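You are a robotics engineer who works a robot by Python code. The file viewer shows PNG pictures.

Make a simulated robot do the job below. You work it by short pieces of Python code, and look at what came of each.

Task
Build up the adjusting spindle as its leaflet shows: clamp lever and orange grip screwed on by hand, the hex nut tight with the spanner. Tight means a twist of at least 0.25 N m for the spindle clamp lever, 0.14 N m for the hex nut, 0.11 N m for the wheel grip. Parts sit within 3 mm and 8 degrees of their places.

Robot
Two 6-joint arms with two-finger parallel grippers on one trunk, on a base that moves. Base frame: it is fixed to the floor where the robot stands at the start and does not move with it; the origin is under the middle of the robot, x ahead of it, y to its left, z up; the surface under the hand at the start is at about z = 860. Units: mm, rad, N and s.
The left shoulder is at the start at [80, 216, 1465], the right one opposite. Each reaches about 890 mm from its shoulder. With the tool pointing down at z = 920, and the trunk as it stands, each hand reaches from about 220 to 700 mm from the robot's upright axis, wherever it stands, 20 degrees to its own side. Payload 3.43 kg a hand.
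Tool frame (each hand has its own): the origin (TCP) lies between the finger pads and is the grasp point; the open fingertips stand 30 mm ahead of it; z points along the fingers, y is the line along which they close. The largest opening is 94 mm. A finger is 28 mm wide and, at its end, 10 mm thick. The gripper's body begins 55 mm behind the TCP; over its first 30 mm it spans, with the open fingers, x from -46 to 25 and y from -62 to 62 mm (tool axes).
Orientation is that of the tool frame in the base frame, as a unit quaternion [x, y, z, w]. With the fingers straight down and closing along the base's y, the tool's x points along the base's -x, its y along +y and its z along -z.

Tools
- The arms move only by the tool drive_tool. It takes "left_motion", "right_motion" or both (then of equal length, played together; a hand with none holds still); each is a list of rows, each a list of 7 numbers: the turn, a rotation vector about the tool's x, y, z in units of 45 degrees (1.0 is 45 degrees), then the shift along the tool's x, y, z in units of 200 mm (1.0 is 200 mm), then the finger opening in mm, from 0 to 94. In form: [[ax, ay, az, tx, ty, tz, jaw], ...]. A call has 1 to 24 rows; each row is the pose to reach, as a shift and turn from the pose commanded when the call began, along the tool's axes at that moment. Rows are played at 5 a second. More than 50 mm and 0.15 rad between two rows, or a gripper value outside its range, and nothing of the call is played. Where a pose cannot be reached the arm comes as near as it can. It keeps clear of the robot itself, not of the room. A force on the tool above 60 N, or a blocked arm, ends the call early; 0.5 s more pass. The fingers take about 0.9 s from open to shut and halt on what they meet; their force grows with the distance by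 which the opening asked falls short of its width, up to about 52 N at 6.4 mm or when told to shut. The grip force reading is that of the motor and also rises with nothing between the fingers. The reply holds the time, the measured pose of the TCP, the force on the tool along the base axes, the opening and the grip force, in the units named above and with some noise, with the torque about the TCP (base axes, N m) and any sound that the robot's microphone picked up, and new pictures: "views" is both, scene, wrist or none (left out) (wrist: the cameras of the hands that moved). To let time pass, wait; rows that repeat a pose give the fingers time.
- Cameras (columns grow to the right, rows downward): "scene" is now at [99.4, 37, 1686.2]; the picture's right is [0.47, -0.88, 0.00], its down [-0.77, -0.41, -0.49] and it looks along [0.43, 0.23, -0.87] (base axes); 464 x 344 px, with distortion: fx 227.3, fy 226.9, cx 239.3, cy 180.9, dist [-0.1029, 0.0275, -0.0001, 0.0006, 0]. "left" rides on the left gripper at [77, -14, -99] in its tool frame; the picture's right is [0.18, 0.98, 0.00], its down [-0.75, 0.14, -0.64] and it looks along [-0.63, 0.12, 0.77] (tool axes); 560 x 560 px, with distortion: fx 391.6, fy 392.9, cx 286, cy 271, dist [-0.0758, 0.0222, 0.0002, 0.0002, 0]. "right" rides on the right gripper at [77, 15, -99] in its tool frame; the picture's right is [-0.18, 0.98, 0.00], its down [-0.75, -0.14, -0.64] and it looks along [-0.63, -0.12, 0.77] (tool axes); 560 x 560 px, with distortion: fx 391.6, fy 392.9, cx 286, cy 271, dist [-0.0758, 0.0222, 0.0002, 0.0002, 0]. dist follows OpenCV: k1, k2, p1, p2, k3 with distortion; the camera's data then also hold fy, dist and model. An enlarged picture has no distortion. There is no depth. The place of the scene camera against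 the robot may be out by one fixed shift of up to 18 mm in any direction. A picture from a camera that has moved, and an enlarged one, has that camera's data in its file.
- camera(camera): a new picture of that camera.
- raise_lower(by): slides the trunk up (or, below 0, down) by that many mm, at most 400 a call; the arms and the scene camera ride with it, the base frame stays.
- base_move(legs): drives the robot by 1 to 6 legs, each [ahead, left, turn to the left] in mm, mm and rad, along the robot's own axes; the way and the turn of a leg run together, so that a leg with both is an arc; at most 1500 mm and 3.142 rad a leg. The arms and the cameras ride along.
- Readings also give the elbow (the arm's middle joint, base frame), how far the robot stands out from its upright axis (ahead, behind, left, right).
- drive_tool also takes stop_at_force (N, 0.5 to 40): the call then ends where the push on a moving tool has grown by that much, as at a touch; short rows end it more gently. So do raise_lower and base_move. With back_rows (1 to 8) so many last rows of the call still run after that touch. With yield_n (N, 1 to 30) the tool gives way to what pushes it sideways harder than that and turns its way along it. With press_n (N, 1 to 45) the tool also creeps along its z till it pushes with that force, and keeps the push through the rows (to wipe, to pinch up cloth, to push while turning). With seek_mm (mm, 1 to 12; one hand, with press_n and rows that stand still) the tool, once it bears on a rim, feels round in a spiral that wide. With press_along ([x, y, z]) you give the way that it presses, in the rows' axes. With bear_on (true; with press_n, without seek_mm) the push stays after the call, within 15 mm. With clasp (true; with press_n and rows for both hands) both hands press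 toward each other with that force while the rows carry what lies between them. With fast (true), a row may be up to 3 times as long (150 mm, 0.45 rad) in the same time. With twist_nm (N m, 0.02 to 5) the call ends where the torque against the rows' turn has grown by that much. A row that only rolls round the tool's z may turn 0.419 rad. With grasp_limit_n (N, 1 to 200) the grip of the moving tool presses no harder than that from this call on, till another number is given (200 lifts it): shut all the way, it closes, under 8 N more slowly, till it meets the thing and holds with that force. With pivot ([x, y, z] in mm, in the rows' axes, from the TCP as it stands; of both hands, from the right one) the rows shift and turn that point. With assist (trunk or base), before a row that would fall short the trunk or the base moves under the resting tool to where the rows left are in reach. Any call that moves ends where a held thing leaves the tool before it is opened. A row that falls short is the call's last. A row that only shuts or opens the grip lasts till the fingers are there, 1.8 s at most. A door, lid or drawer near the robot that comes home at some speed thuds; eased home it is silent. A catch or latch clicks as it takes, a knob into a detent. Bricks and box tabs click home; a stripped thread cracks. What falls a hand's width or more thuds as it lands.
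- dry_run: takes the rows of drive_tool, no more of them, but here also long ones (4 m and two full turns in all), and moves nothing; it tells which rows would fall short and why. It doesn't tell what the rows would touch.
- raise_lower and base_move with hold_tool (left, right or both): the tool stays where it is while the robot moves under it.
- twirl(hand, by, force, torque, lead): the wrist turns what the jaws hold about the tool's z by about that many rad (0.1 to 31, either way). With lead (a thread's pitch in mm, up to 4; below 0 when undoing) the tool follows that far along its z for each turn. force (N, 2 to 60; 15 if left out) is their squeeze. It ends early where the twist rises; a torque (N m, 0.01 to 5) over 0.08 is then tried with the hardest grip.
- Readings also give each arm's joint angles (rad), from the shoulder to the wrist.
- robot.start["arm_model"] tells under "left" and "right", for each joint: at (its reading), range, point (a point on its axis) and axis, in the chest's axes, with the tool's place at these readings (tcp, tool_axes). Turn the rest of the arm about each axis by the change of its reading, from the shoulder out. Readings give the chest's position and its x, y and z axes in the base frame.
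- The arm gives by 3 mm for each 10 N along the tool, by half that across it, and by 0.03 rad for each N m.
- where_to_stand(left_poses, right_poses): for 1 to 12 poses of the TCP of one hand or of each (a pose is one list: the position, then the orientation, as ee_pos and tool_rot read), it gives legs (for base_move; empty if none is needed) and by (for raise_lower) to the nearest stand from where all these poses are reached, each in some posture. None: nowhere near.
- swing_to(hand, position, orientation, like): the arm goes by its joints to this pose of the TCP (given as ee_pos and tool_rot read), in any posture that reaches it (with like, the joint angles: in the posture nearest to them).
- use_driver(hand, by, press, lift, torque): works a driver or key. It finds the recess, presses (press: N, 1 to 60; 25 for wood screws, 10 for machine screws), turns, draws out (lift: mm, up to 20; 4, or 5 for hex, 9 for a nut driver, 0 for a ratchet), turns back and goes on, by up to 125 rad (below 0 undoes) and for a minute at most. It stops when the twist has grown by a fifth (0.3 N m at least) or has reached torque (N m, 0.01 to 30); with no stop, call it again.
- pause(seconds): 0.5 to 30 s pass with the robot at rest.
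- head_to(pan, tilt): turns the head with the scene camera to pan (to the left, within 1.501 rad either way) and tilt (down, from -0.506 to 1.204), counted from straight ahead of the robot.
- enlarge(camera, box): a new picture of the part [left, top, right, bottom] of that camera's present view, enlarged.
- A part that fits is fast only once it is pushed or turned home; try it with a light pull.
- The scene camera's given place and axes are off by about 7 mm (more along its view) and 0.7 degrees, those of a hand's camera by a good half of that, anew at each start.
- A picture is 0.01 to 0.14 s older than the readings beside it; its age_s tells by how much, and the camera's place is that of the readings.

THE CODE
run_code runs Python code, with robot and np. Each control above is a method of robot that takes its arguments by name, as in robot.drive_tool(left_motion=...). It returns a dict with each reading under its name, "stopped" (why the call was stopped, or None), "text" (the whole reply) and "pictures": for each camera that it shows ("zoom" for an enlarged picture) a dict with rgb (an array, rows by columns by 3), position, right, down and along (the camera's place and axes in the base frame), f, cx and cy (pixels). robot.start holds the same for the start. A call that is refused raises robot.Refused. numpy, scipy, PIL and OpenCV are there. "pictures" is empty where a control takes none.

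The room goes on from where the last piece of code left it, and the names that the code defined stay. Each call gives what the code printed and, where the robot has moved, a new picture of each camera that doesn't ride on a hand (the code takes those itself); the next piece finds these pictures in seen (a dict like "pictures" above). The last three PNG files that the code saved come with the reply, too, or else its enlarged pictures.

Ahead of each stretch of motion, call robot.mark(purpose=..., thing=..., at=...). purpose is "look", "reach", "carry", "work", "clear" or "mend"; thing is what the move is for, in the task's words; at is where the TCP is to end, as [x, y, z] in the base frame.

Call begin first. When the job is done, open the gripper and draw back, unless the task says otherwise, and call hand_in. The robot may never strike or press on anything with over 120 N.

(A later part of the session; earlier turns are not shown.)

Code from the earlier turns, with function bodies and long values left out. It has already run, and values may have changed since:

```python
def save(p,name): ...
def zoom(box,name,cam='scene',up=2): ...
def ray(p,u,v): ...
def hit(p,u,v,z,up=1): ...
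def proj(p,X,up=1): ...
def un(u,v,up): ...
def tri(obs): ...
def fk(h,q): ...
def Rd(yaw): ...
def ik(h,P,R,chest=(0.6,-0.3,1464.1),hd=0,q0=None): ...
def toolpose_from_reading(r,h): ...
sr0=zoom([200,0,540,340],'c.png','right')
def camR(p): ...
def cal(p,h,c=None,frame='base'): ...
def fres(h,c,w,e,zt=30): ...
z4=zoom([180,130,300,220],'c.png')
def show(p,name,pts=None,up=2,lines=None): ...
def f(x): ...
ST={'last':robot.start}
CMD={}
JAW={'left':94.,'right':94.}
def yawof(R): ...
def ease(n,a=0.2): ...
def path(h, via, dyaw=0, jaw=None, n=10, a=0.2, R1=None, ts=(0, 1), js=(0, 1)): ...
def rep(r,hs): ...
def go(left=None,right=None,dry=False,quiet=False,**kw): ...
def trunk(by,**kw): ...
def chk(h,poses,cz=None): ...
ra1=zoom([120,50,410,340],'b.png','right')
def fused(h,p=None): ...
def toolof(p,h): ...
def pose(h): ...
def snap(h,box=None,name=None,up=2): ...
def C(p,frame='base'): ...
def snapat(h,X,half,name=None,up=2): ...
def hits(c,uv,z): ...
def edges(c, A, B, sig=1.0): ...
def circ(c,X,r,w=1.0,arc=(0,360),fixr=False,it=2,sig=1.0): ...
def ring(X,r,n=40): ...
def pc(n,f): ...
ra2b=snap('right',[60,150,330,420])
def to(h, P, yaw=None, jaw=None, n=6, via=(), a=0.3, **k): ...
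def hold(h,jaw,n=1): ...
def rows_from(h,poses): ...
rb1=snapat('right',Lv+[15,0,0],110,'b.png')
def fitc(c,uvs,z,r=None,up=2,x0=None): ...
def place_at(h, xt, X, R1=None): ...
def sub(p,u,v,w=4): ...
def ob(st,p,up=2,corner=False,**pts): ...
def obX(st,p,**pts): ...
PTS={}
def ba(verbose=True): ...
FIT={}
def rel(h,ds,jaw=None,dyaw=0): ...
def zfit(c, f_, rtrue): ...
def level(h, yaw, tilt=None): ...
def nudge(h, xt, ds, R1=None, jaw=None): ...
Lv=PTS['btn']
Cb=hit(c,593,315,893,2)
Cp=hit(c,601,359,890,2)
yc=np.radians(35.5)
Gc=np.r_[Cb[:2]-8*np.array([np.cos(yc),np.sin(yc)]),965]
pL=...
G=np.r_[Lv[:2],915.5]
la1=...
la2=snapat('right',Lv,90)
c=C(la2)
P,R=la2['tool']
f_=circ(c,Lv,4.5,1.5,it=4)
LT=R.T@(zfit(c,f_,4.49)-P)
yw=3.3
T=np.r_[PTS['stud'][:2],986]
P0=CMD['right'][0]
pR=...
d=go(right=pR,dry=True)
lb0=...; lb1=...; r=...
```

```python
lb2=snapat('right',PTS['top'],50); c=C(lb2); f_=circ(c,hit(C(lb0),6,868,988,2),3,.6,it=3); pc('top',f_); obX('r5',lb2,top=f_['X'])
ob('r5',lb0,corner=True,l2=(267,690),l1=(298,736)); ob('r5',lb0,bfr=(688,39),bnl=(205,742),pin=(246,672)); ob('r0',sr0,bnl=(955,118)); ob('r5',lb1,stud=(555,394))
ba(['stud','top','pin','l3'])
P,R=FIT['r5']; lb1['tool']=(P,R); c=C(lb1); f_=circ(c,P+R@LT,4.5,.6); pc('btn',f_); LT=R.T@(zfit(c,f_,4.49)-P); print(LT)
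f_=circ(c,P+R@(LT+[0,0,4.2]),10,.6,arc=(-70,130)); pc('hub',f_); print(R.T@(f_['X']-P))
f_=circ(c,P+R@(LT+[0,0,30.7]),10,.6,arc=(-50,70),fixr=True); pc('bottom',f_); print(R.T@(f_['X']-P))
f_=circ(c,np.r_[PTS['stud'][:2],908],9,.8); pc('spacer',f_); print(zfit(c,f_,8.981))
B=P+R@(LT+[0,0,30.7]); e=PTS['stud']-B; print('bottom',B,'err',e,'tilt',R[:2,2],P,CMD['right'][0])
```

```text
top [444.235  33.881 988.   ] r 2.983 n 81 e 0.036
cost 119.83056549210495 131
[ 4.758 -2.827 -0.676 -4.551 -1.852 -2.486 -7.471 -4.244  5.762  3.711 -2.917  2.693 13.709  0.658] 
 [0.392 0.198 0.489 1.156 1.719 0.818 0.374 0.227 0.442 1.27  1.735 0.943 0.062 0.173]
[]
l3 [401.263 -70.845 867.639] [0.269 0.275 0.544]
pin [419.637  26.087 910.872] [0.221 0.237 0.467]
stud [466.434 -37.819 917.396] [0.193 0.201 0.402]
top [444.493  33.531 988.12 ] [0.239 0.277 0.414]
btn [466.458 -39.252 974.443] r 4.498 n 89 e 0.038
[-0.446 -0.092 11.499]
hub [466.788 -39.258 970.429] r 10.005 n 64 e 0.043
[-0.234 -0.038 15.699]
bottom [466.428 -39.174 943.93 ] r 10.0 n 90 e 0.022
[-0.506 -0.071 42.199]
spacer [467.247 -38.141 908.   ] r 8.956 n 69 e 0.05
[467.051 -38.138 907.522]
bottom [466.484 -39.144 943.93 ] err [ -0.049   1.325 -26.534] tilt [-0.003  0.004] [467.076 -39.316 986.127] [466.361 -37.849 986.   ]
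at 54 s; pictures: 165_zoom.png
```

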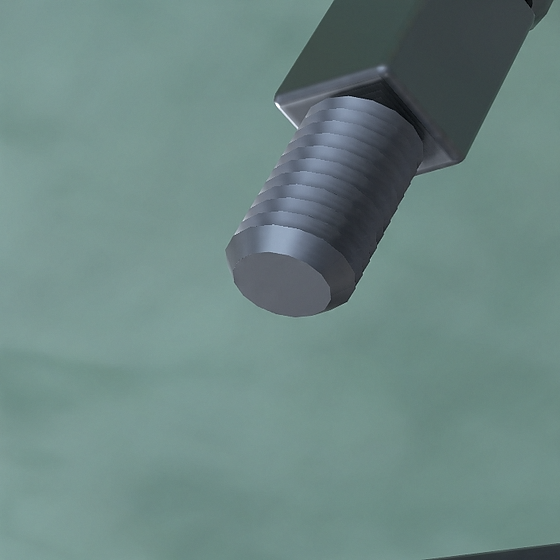

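```python
LB=np.array([-.45,-.07,42.2])
r=go(right=nudge('right',LB,[(e[0],e[1],z) for z in [-4,-14,-22]+list(np.arange(-24,-38,-2))]),stop_at_force=4)
lb3=snap('right',[90,0,490,400],'a.png'); lb4=snapat('right',PTS['stud'],60,'b.png'); P,R=lb3['tool']; print(P+R@LB)
```

```text
t 56.9 stopped: stopped in row 10 (right hand): the force on the tool changed by as much as was asked; the commanded pose now lies on the row's line, as far along as the tool got {}
  right [465.5, -40.0, 953.5] yaw -2.989 z [-0.002  0.002] F [-0.9, -0.7, 1.6] M [-0.04, 0.03, -0.02] w 19.1 g 29.4 q [-0.429, 0.192, 0.0, 1.497, 0.003, -1.689, -2.864]
[466.149 -37.967 911.993]
at 57 s; pictures: scene, a.png, b.png
```

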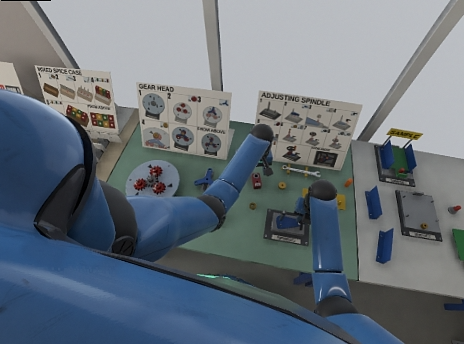

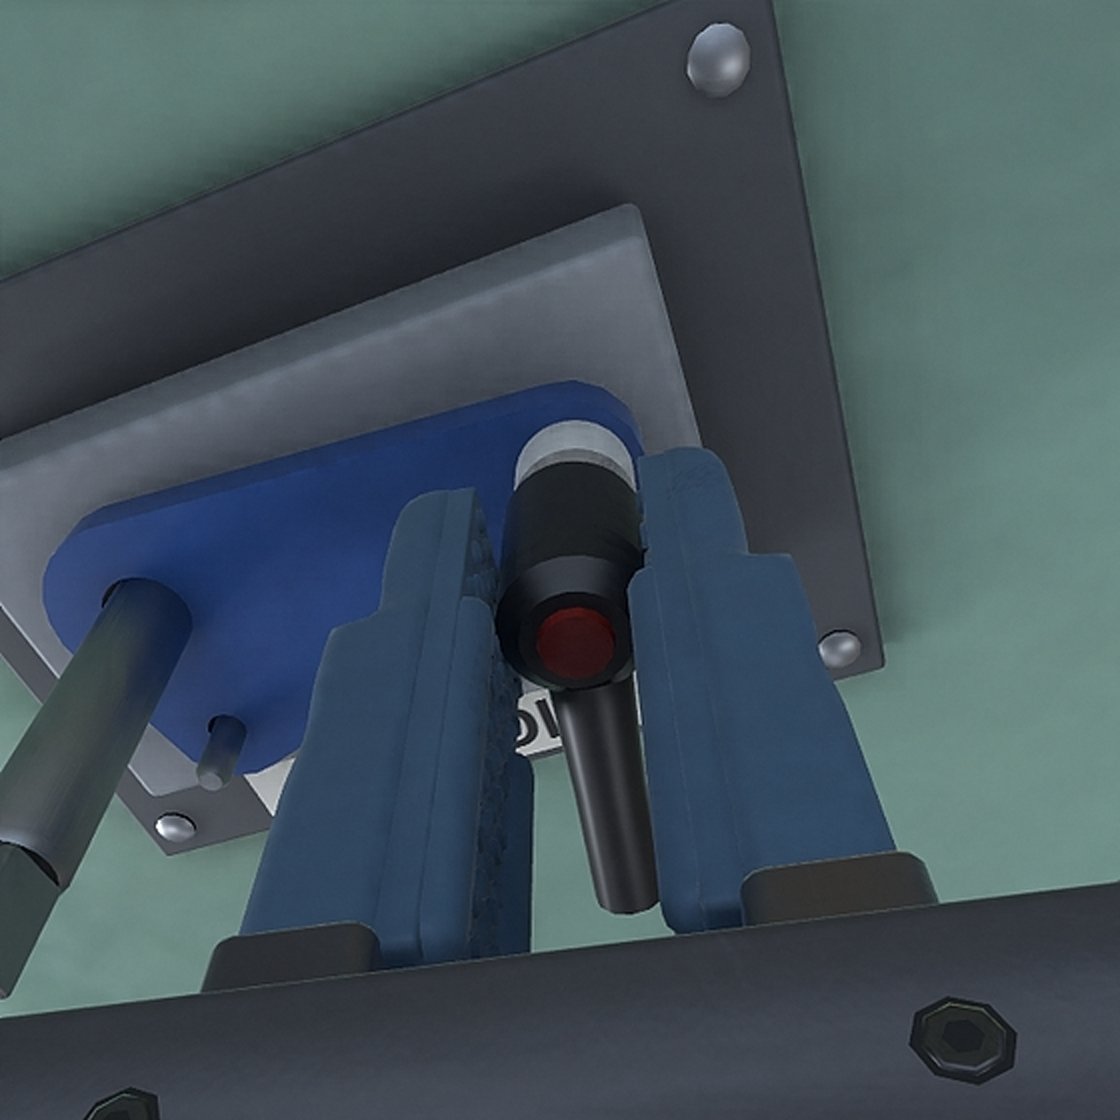

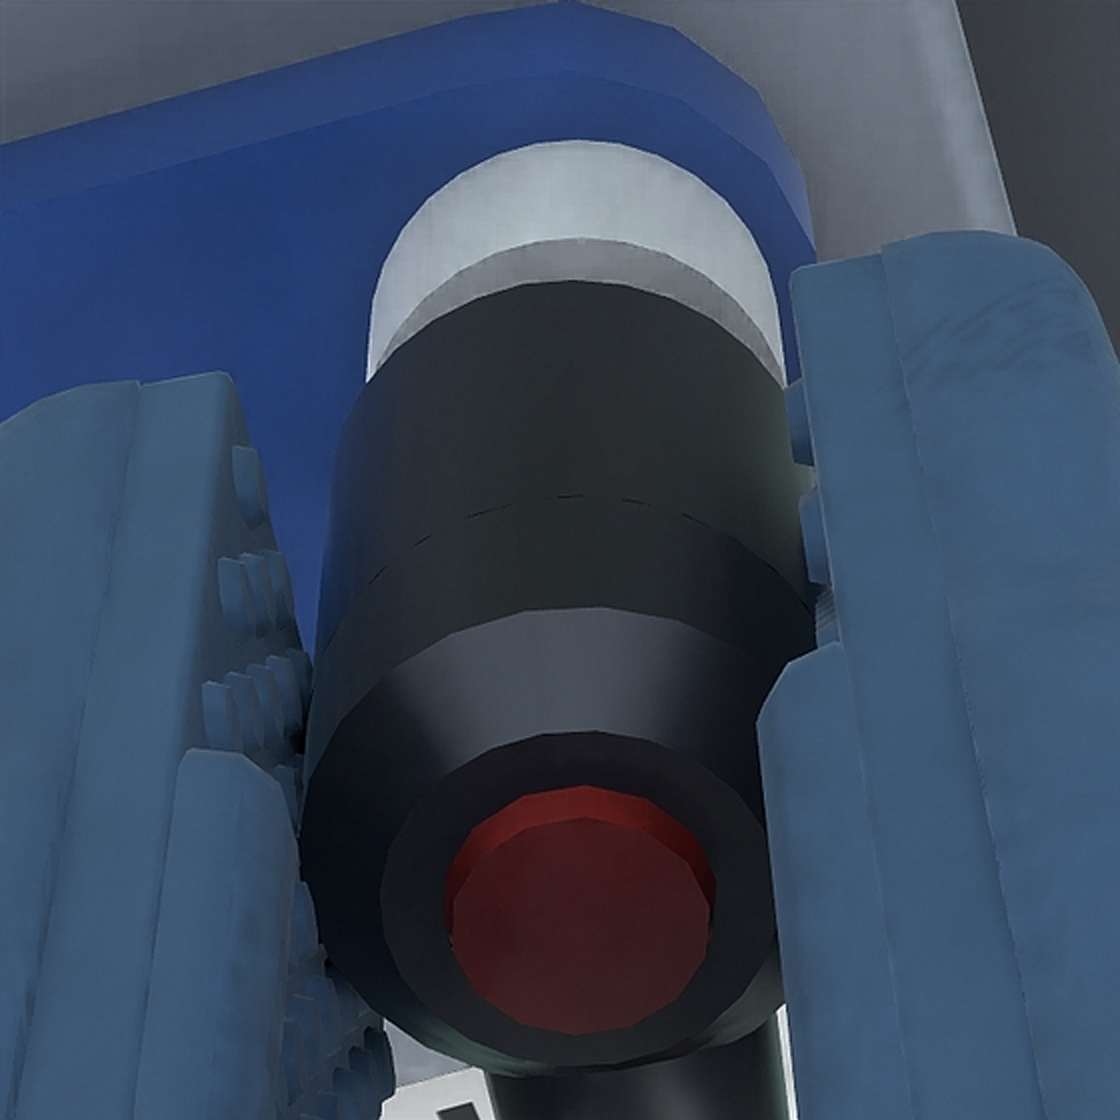

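```python
def roll(h,by,n,jaw,dz=0,pivot=None,**kw):
    rows=[[0,0,float(by*s/(np.pi/4)),0,0,float(dz*s/200),jaw] for s in ease(n,0.1)]
    if pivot is not None: kw['pivot']=list(map(float,pivot))
    r=robot.drive_tool(**{h+'_motion':rows},**kw); ST['last']=r; CMD[h]=pose(h); JAW[h]=jaw; rep(r,[h]); return r
robot.mark(purpose='work',thing='spindle clamp lever',at=[466,-38,950])
r=roll('right',5.75,18,0,pivot=[-.45,-.07,0],press_n=4,twist_nm=0.2); print(r['text'])
lb5=snap('right',[90,0,490,400],'a.png'); lb6=snapat('right',PTS['stud'],60,'b.png'); P,R=lb5['tool']; print(P+R@LB)
```

```text
t 61.2 stopped: None {}
  right [467.1, -39.2, 953.0] yaw -2.454 z [-0.001  0.004] F [-2.6, -1.6, 4.0] M [-0.03, -0.05, 0.02] w 19.1 g 29.7 q [-0.429, 0.192, 0.0, 1.491, 0.003, -1.682, 2.883]
time_s: 61.2
left_ee_pos: [567.0, 200.6, 963.6]
left_tool_rot: [-0.305, 0.952, 0.002, -0.003]
left_contact_force: [0.3, -0.8, -0.5]
left_moment: [-0.03, -0.02, 0.02]
left_width: 55.0
left_grip_force: 0.1
left_joint angles: [-0.03, 0.382, 0.0, 1.25, -0.003, -1.639, 0.651]
left_elbow: [250.6, 211.2, 1185.5]
right_ee_pos: [467.1, -39.2, 953.0]
right_tool_rot: [0.942, 0.337, 0.0, -0.002]
right_contact_force: [-2.6, -1.6, 4.0]
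right_moment: [-0.03, -0.05, 0.02]
right_width: 19.1
right_grip_force: 29.7
right_joint angles: [-0.429, 0.192, 0.0, 1.491, 0.003, -1.682, 2.883]
right_elbow: [175.7, -176.6, 1158.9]
right joints allow a turn about the tool's z of: [0.0, -5.76]
trunk travel left (down, up): [-839.0, 1.0]
robot x, y, heading: [-0.3, -3.0, -0.006]
stands out: [616.0, 332.0, 305.0, 309.0]
chest position: [-1.1, 0.1, 1508.6]
chest axes: [[1.0, 0.0, 0.0005], [0.0, 1.0, 0.0002], [-0.0005, -0.0002, 1.0]]
head pan, tilt: [0.49, 1.063]
[466.275 -38.242 911.276]
at 61 s; pictures: scene, a.png, b.png
```

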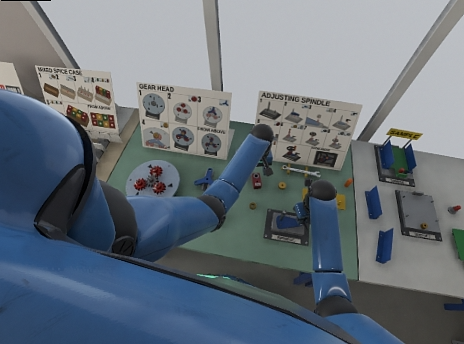

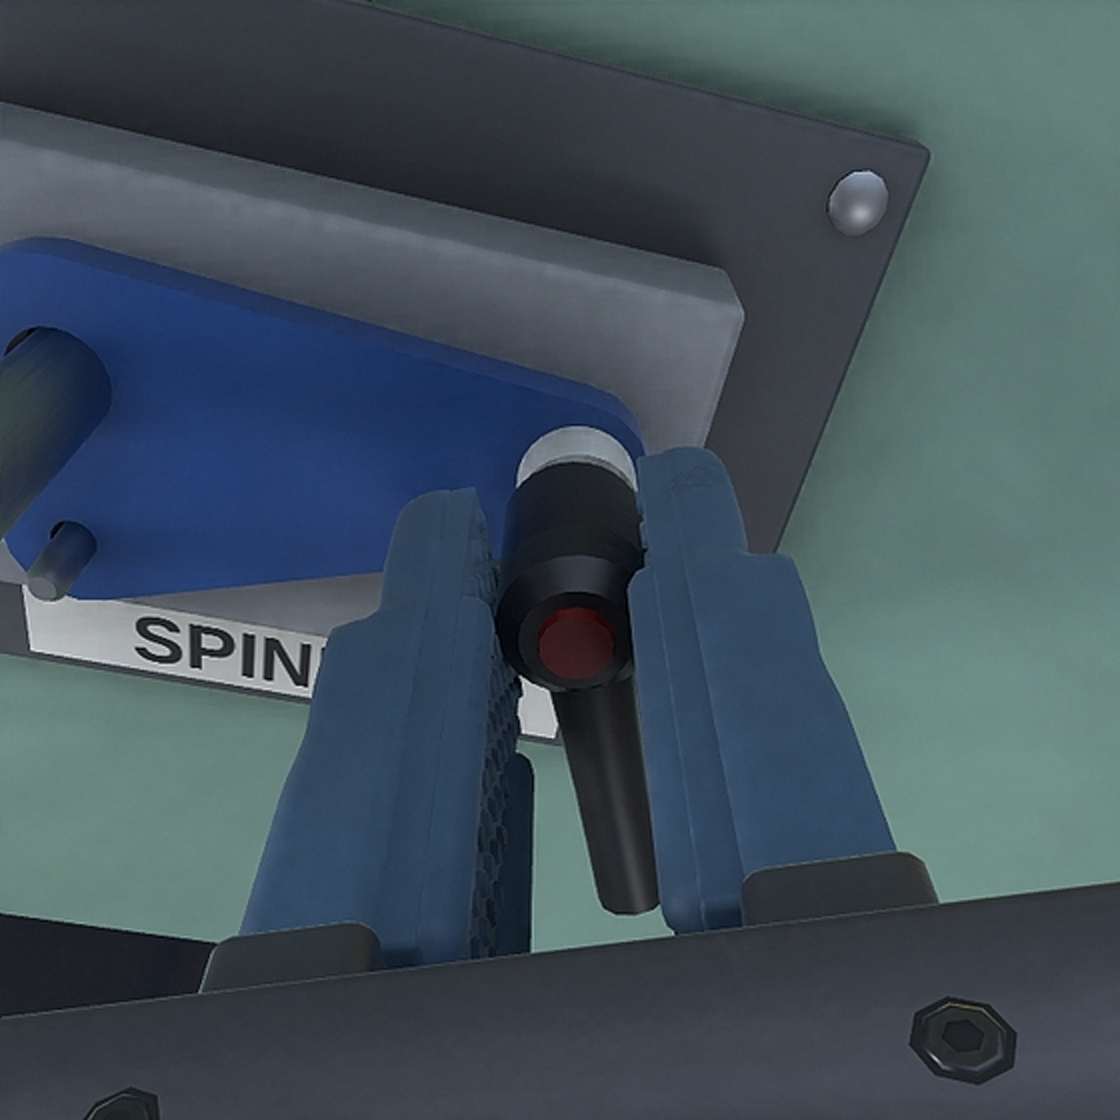

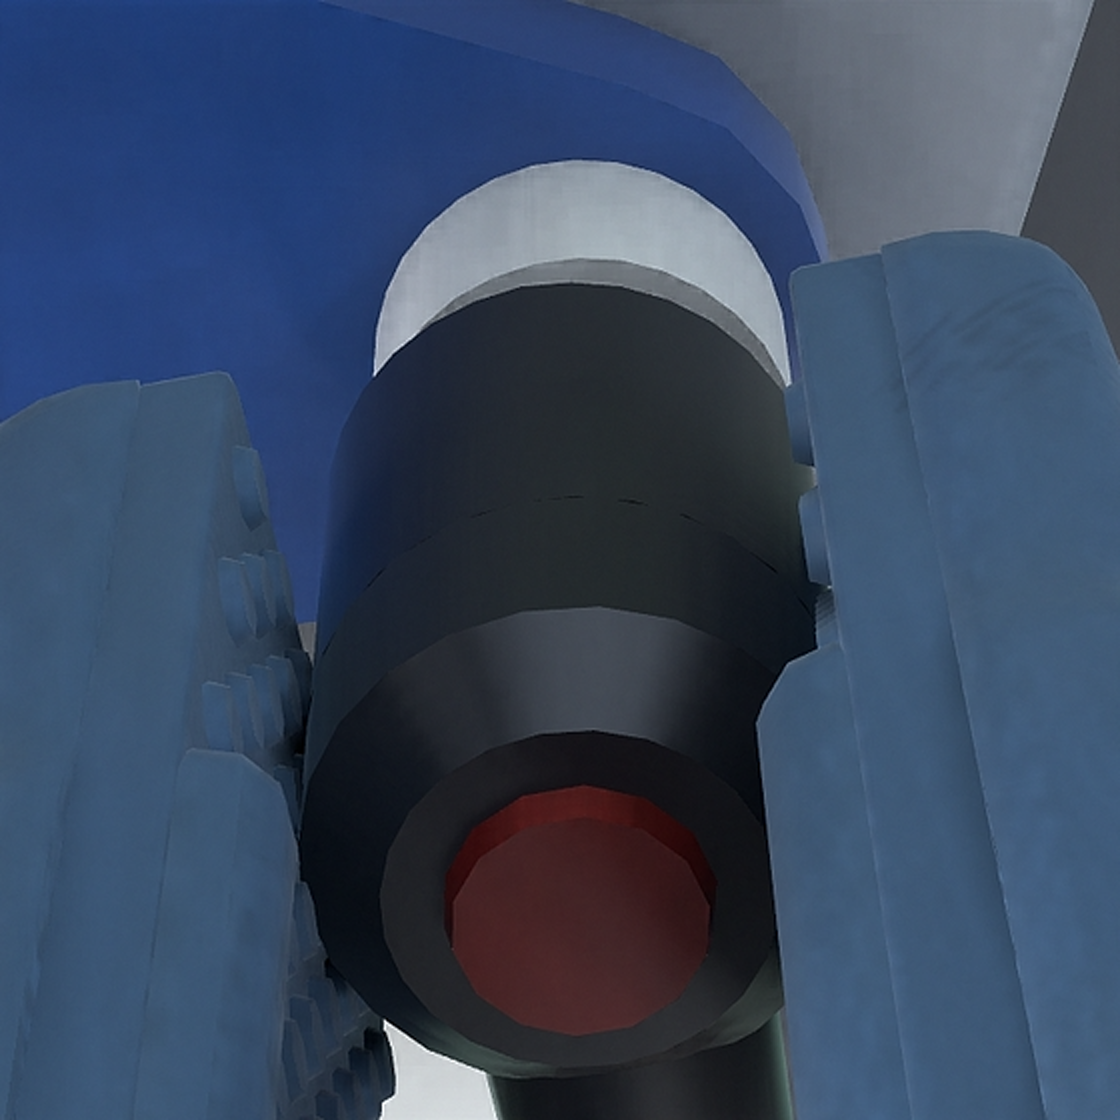

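```python
def rewind(h,by,jaw,lift,shift,down):
    s=np.array(shift)/200; a=by/(np.pi/4); n=int(np.ceil(abs(by)/.385))+1
    rows=[[0,0,0,0,0,0,jaw],[0,0,0,s[0],s[1],-lift/400,jaw],[0,0,0,s[0],s[1],-lift/200,jaw]]
    rows+=[[0,0,a*t,s[0],s[1],-lift/200,jaw] for t in ease(n,0.08)]
    rows+=[[0,0,a,s[0],s[1],(down-lift*t)/200,jaw] for t in (.5,.12,0)]
    r=robot.drive_tool(**{h+'_motion':[list(map(float,x)) for x in rows]}); ST['last']=r; CMD[h]=pose(h); JAW[h]=jaw; rep(r,[h]); return r
def lever_in_tool(name=None):
    P,R=pose('right'); p=snapat('right',P+R@[0,0,25],90,name); P,R=p['tool']; c=C(p); f_=circ(c,P+R@[0,0,11.7],4.5,1.5,it=4); x=R.T@(zfit(c,f_,4.49)-P); print('button in tool',x,f_['n']); return x
R=CMD['right'][1]; sh=np.array([-.45,-.07,0])+R.T@np.array([-2.6,-1.6,0])*.15
r=rewind('right',-5.80,44,26,sh,0)
x=lever_in_tool('a.png')
```

```text
t 67.4 stopped: None {}
  right [465.4, -38.6, 951.2] yaw -2.937 z [-0.003  0.006] F [0.1, -0.3, 0.4] M [0.0, 0.01, 0.0] w 43.8 g 0.0 q [-0.429, 0.187, 0.0, 1.494, 0.005, -1.681, -2.916]
button in tool [ 0.635  0.029 10.911] 87
at 67 s; pictures: scene, a.png
```

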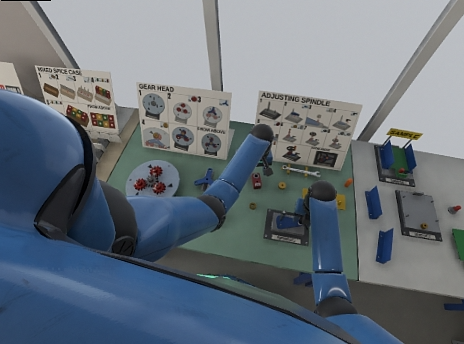

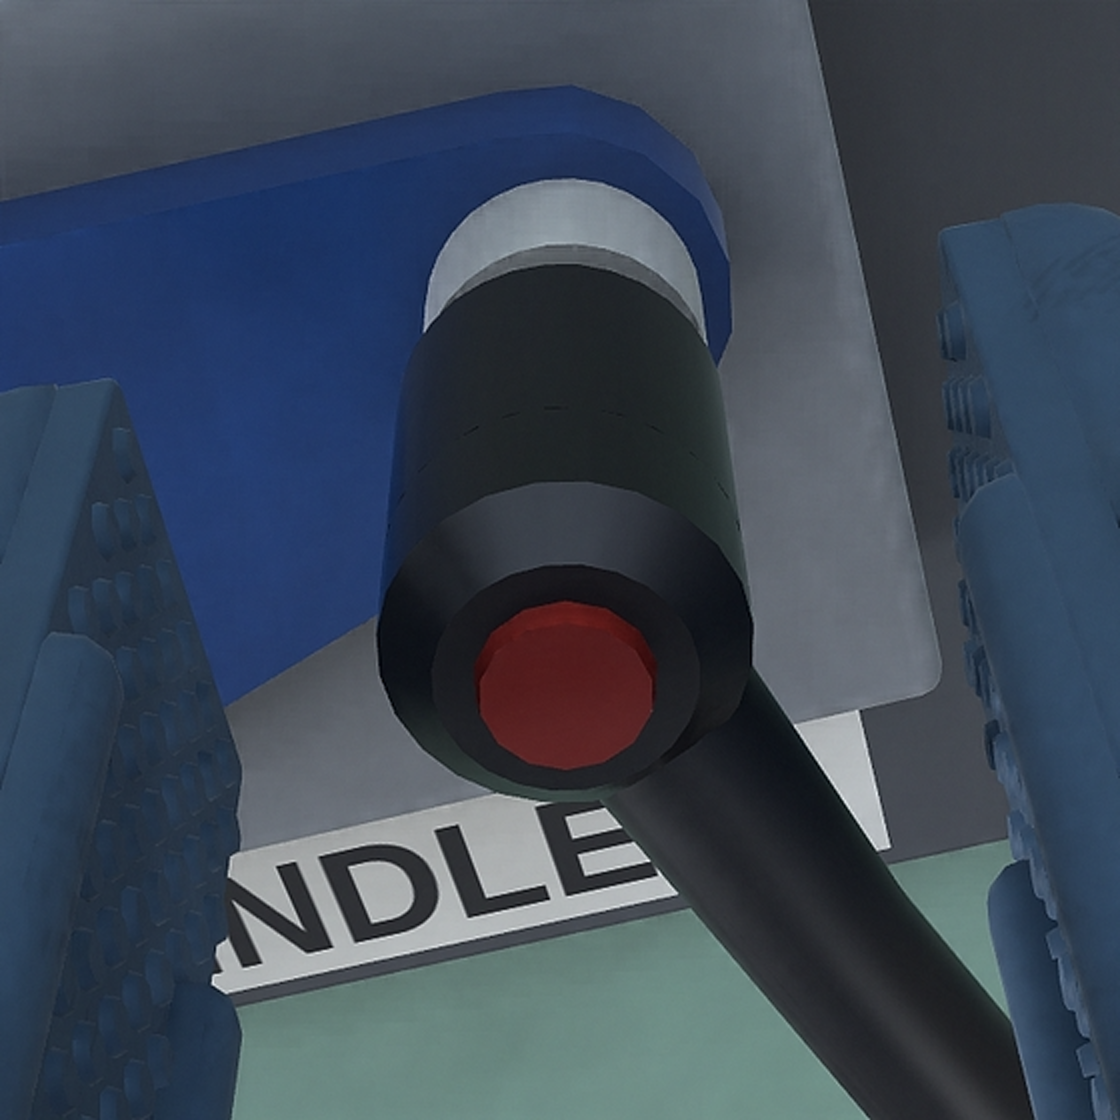

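```python
def tool_rows(h,rows,**kw):
    rr=[[x[0]/(np.pi/4),x[1]/(np.pi/4),x[2]/(np.pi/4),x[3]/200,x[4]/200,x[5]/200,x[6]] for x in rows]
    r=robot.drive_tool(**{h+'_motion':[list(map(float,x)) for x in rr]},**kw); ST['last']=r; CMD[h]=pose(h); JAW[h]=rows[-1][6]; rep(r,[h]); return r
r=tool_rows('right',[[0,0,0,.6,0,-1,0],[0,0,0,.6,0,-1,0]])
x=lever_in_tool()
if r['right_width']<20.6:
    r=roll('right',5.80,18,0,pivot=[x[0],x[1],0],press_n=3,twist_nm=0.2)
x=lever_in_tool('a.png'); print(CMD['right'][0])
```

```text
t 69.2 stopped: None {}
  right [466.5, -38.6, 951.8] yaw -2.937 z [-0.003  0.006] F [1.0, -1.1, 0.6] M [0.04, -0.03, 0.02] w 19.1 g 25.5 q [-0.429, 0.192, 0.0, 1.492, 0.005, -1.684, -2.916]
button in tool [6.99  1.065 0.128] 63
Traceback (most recent call last):
  File "code41", line 7, in <module>
    r=roll('right',5.80,18,0,pivot=[x[0],x[1],0],press_n=3,twist_nm=0.2)
  File "code39", line 4, in roll
    r=robot.drive_tool(**{h+'_motion':rows},**kw); ST['last']=r; CMD[h]=pose(h); JAW[h]=jaw; rep(r,[h]); return r
Refused: row 2 steps farther than a row can; nothing moved
at 69 s; pictures: scene, 188_zoom.png
```

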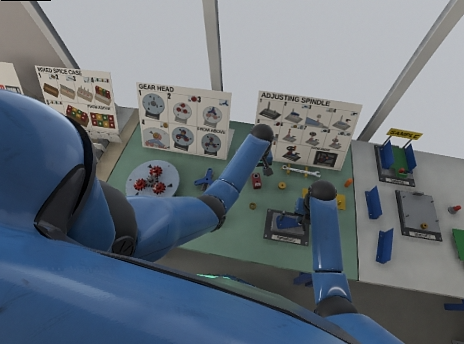

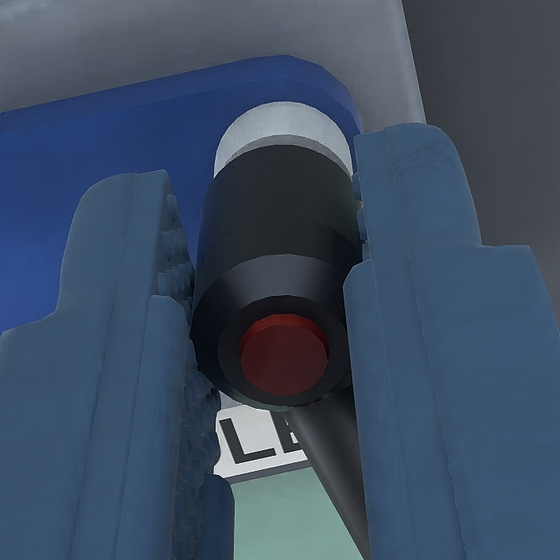

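```python
def lever_in_tool(name=None):
    P,R=pose('right'); p=snapat('right',P+R@[0,0,25],90,name); P,R=p['tool']; c=C(p); best=None
    for dx in (-1,-.5,0,.5,1):
        for dy_ in (-.6,0,.6):
            try: f_=circ(c,P+R@[dx,dy_,11.7],4.5,.5,it=3)
            except Exception: continue
            if best is None or f_['n']-200*f_['e']>best['n']-200*best['e']: best=f_
    x=R.T@(zfit(c,best,4.49)-P); print('button in tool',x,best['n'],best['e']); return x
x=lever_in_tool()
r=roll('right',5.80,18,0,press_n=3,twist_nm=0.2)
x=lever_in_tool('a.png'); print(CMD['right'][0])
```

```text
button in tool [-1.13  -0.158 11.349] 90 0.037
t 73.6 stopped: None {}
  right [465.9, -38.0, 950.7] yaw -2.456 z [ 0.003 -0.001] F [1.5, 0.8, 1.8] M [0.0, 0.0, 0.05] w 18.9 g 31.2 q [-0.431, 0.188, 0.0, 1.491, 0.0, -1.677, 2.889]
button in tool [-1.028 -0.074 11.211] 90 0.034
[465.877 -38.038 950.706]
at 74 s; pictures: scene, a.png
```

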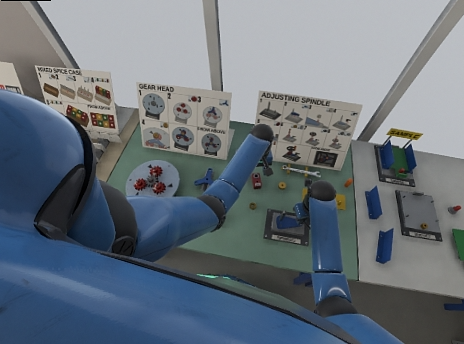

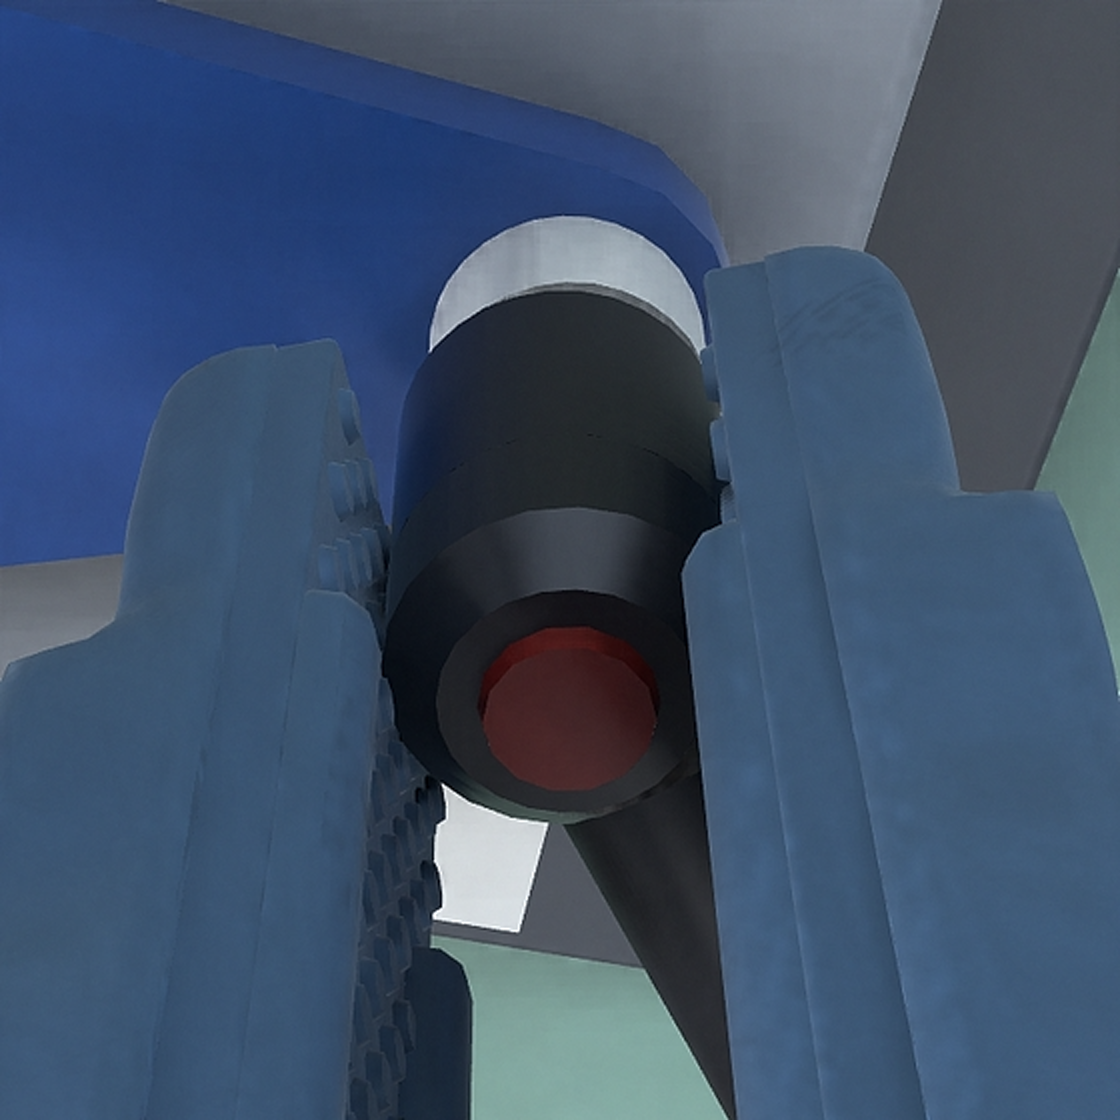

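```python
def recentre(h,xy):
    P,R=CMD[h]; d=R.T@np.r_[np.array(xy[:2])-P[:2],0]; return np.clip(d,-1,1)
r=rewind('right',-5.80,56,26,recentre('right',PTS['stud']),-0.7)
x=lever_in_tool('b.png')
if abs(x[1])<1.5 and abs(x[0])<2:
    r=tool_rows('right',[[0,0,0,0,0,0,0]])
    x=lever_in_tool()
    if r['right_width']<20.6:
        r=roll('right',5.80,18,0,press_n=3,twist_nm=0.2)
x=lever_in_tool('a.png'); print(CMD['right'][0])
```

```text
t 79.1 stopped: None {}
  right [467.0, -37.1, 950.5] yaw -2.935 z [-0.002 -0.   ] F [-0.2, 0.7, 0.2] M [-0.03, -0.01, 0.05] w 55.9 g 0.0 q [-0.431, 0.195, 0.0, 1.482, 0.0, -1.679, -2.916]
button in tool [2.809 0.694 5.931] 55 0.049
button in tool [2.795 0.693 5.952] 55 0.049
[467.198 -37.268 950.736]
at 79 s; pictures: scene, b.png, a.png
```

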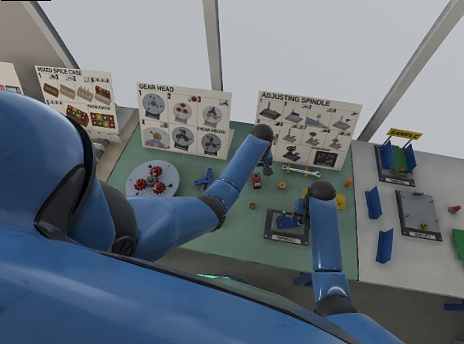

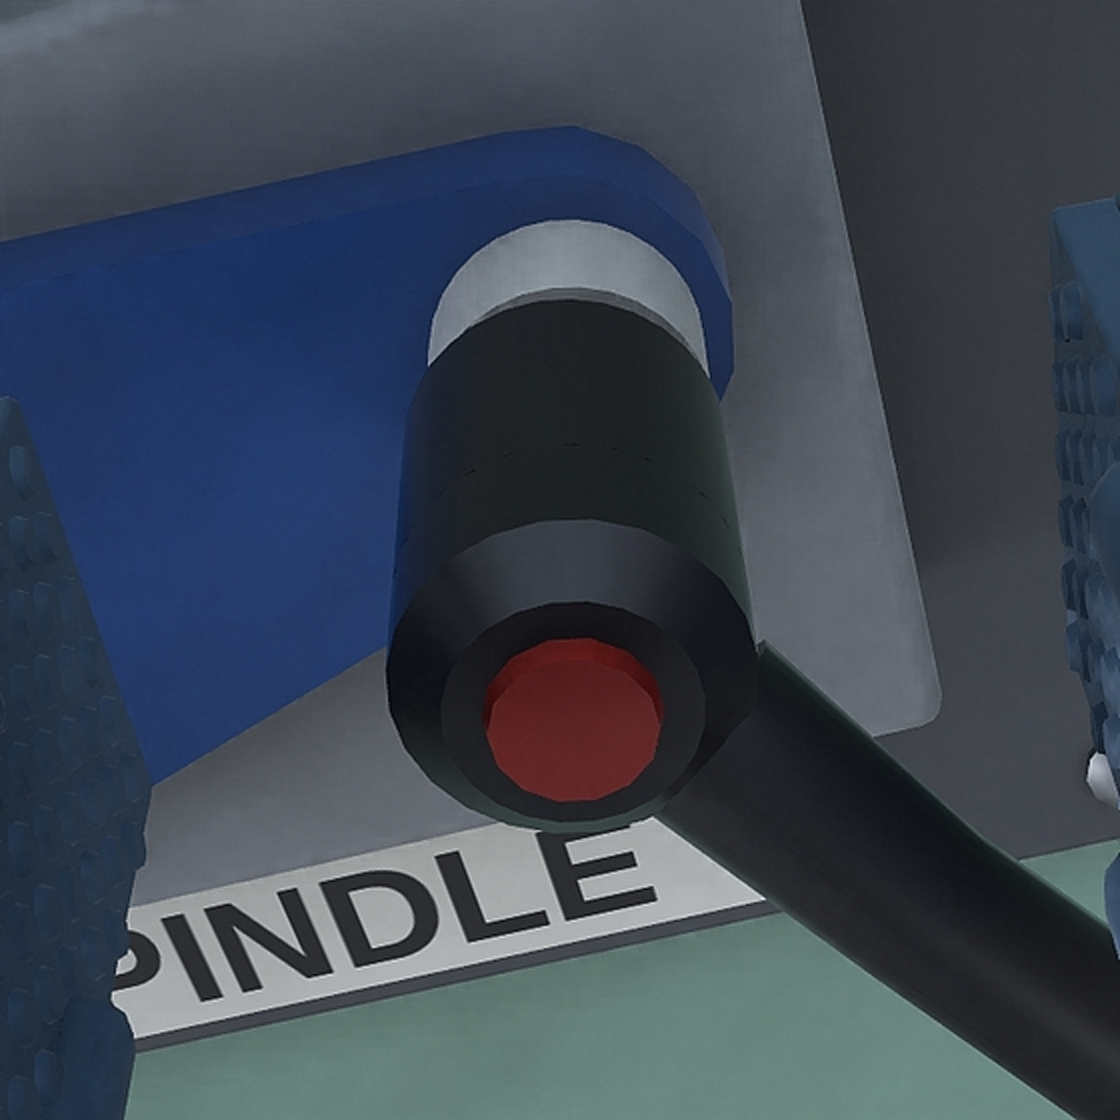

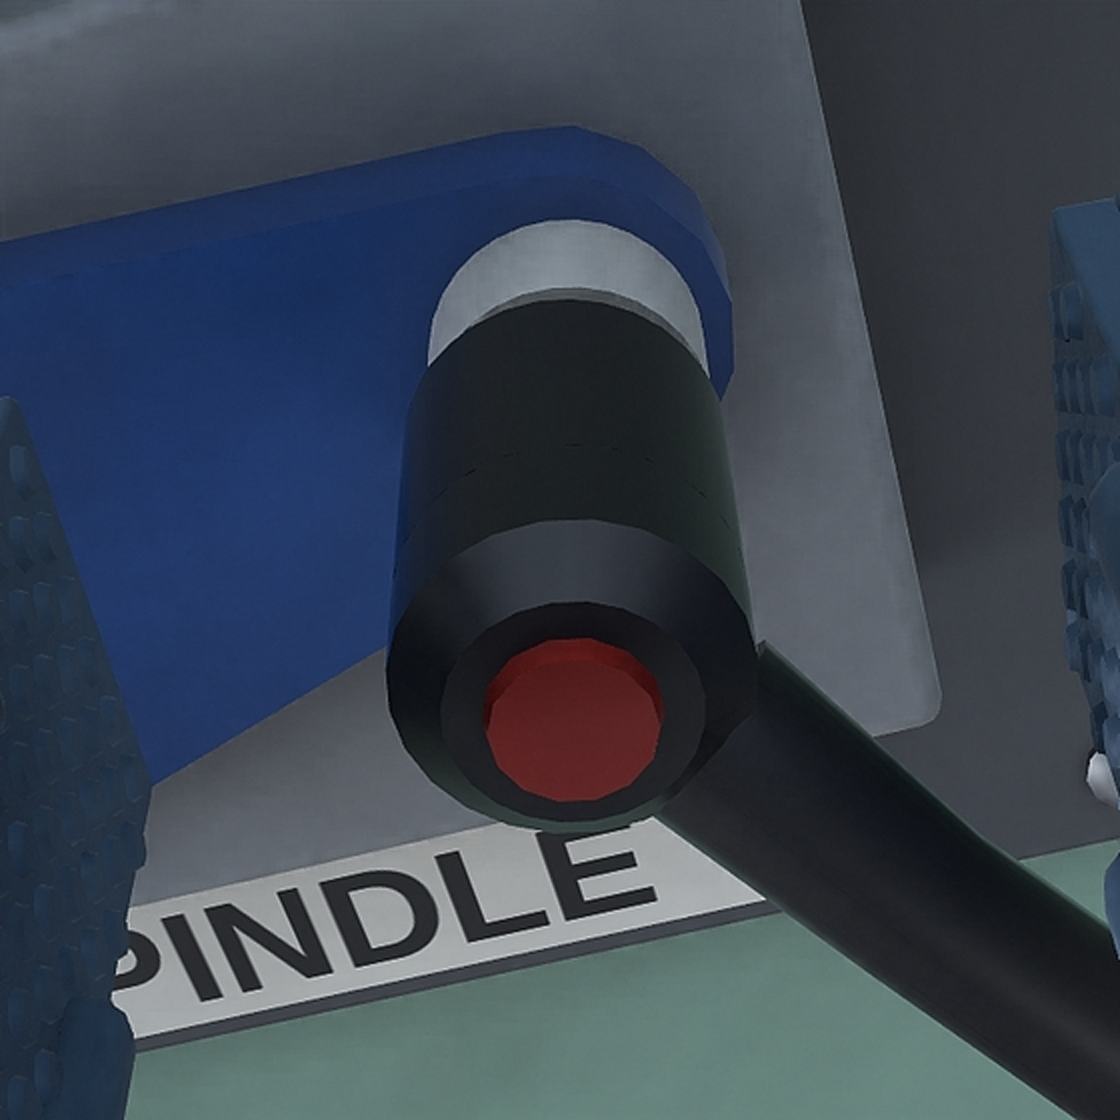

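```python
r=tool_rows('right',[[0,0,0,-2.0,0,0,40],[0,0,0,-2.0,0,0,0]])
x=lever_in_tool('b.png')
if r['right_width']<20.6:
    r=roll('right',5.80,18,0,press_n=3,twist_nm=0.2)
x=lever_in_tool('a.png'); print(CMD['right'][0])
```

```text
t 81.4 stopped: None {}
  right [466.3, -39.1, 950.9] yaw -2.935 z [-0.     0.004] F [0.6, -3.2, 0.9] M [0.05, -0.01, 0.03] w 18.9 g 30.6 q [-0.429, 0.185, 0.0, 1.496, 0.005, -1.677, -2.916]
button in tool [ 0.584 -0.195 11.283] 89 0.04
t 85.7 stopped: None {}
  right [465.9, -38.4, 950.2] yaw -2.452 z [ 0.001 -0.002] F [1.1, -3.7, 2.8] M [-0.19, -0.1, 0.07] w 18.9 g 30.4 q [-0.433, 0.187, 0.0, 1.491, -0.002, -1.676, 2.885]
button in tool [ 0.55  -0.068 11.212] 90 0.036
[465.965 -38.721 950.259]
at 86 s; pictures: scene, b.png, a.png
```

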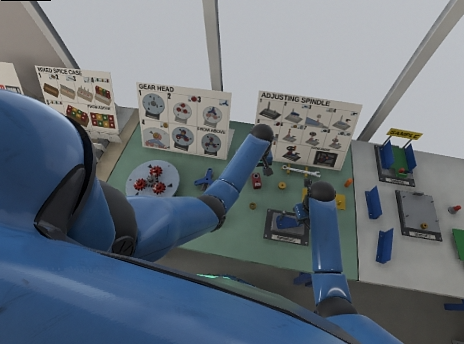

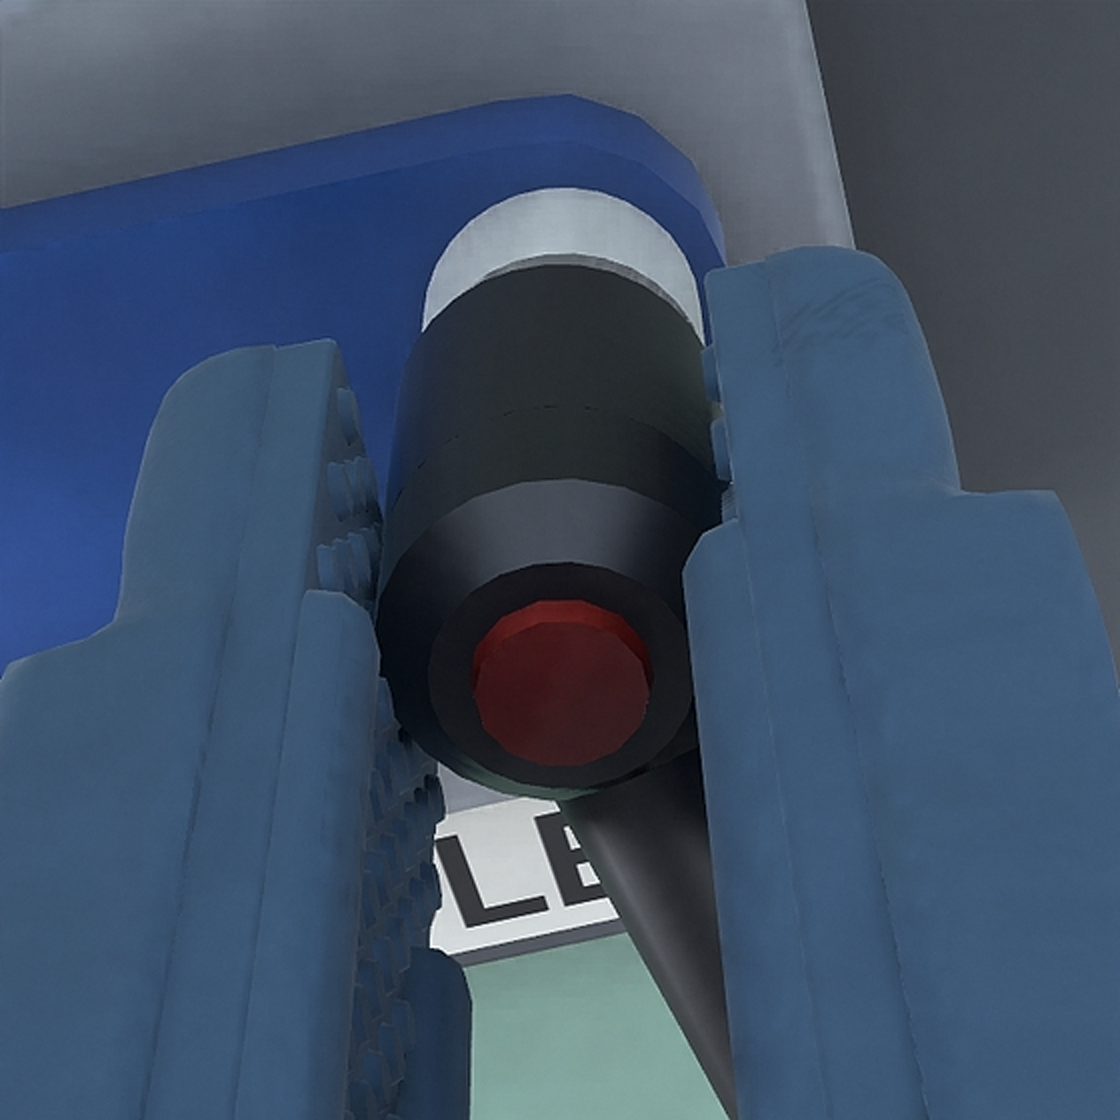

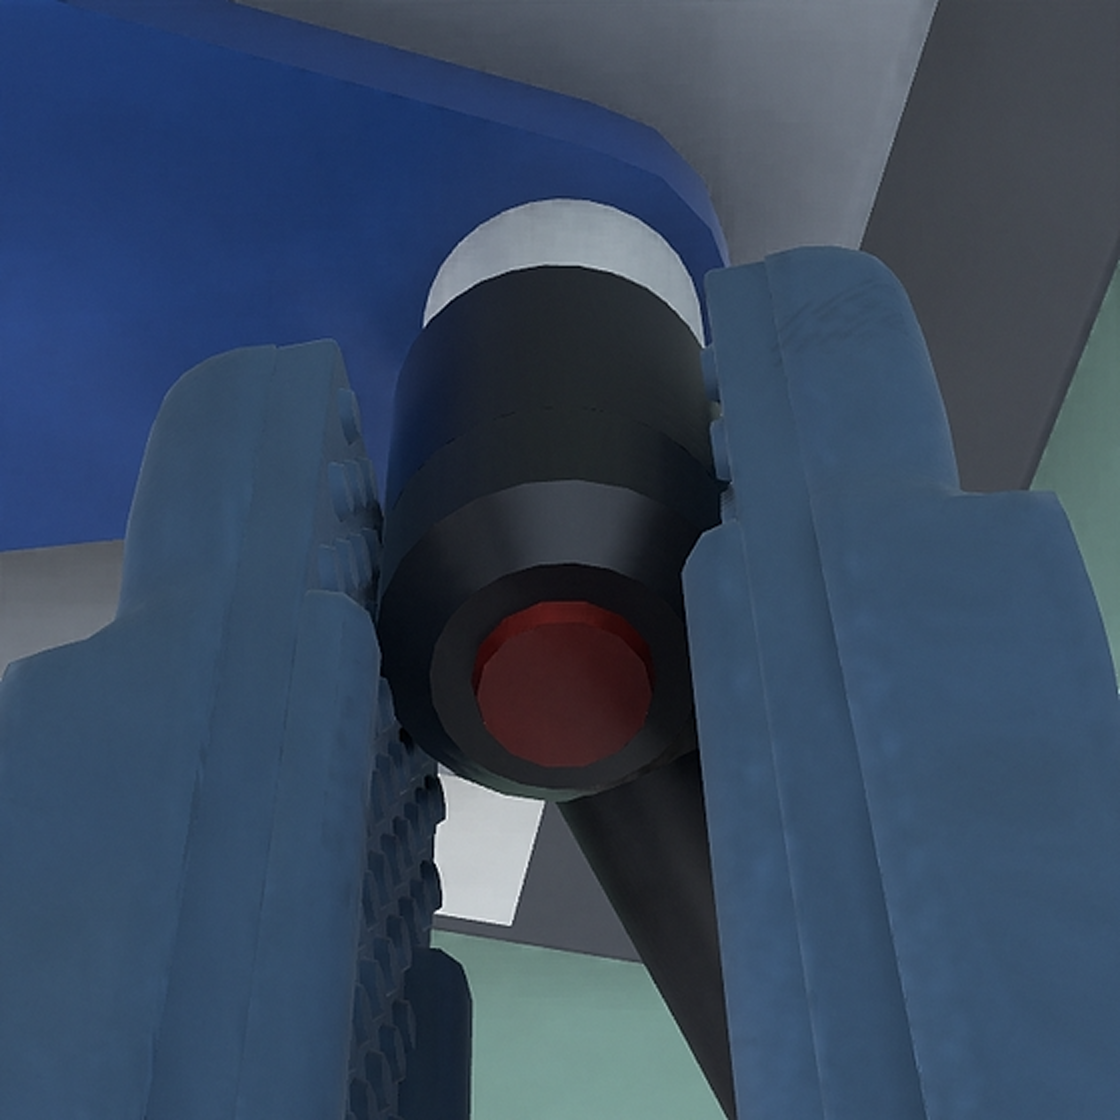

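```python
r=rewind('right',-5.80,56,26,recentre('right',PTS['stud'])*0.5,-0.7)
x=lever_in_tool()
dx=float(np.clip(x[0],-1,1))*.7 if abs(x[2]-11.5)<1.5 else 0
r=tool_rows('right',[[0,0,0,dx,0,0,40],[0,0,0,dx,0,0,0]],grasp_limit_n=20)
x=lever_in_tool('b.png')
if r['right_width']<20.6:
    steps=np.r_[.2,[.35]*5,np.linspace(.3,.12,8),[.1]*10]
    r=tool_rows('right',[[0,0,a,0,0,0,0] for a in np.cumsum(steps)],press_n=2,twist_nm=0.13)
x=lever_in_tool('a.png'); print(CMD['right'][0])
```

```text
t 91.3 stopped: None {}
  right [464.7, -39.1, 949.8] yaw -2.935 z [-0.005  0.006] F [-0.3, -0.4, -0.3] M [0.01, -0.05, 0.0] w 55.9 g 0.0 q [-0.429, 0.188, 0.0, 1.487, 0.005, -1.676, -2.918]
button in tool [ 0.492  0.591 11.045] 89 0.042
t 93.9 stopped: None {}
  right [465.1, -39.0, 949.7] yaw -2.931 z [-0.003  0.008] F [-0.5, -2.2, 0.4] M [-0.05, 0.02, 0.01] w 19.3 g 20.1 q [-0.429, 0.185, 0.0, 1.491, 0.007, -1.672, -2.922]
button in tool [ 0.536 -0.199 11.237] 90 0.039
t 99.2 stopped: None {}
  right [466.2, -40.4, 948.3] yaw -1.285 z [0.004 0.002] F [2.8, -2.2, 2.3] M [-0.15, -0.09, 0.02] w 19.2 g 19.8 q [-0.429, 0.187, 0.0, 1.487, 0.0, -1.669, 1.716]
button in tool [ 0.359 -0.05  11.26 ] 85 0.036
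[466.774 -39.471 948.633]
at 99 s; pictures: scene, b.png, a.png
```

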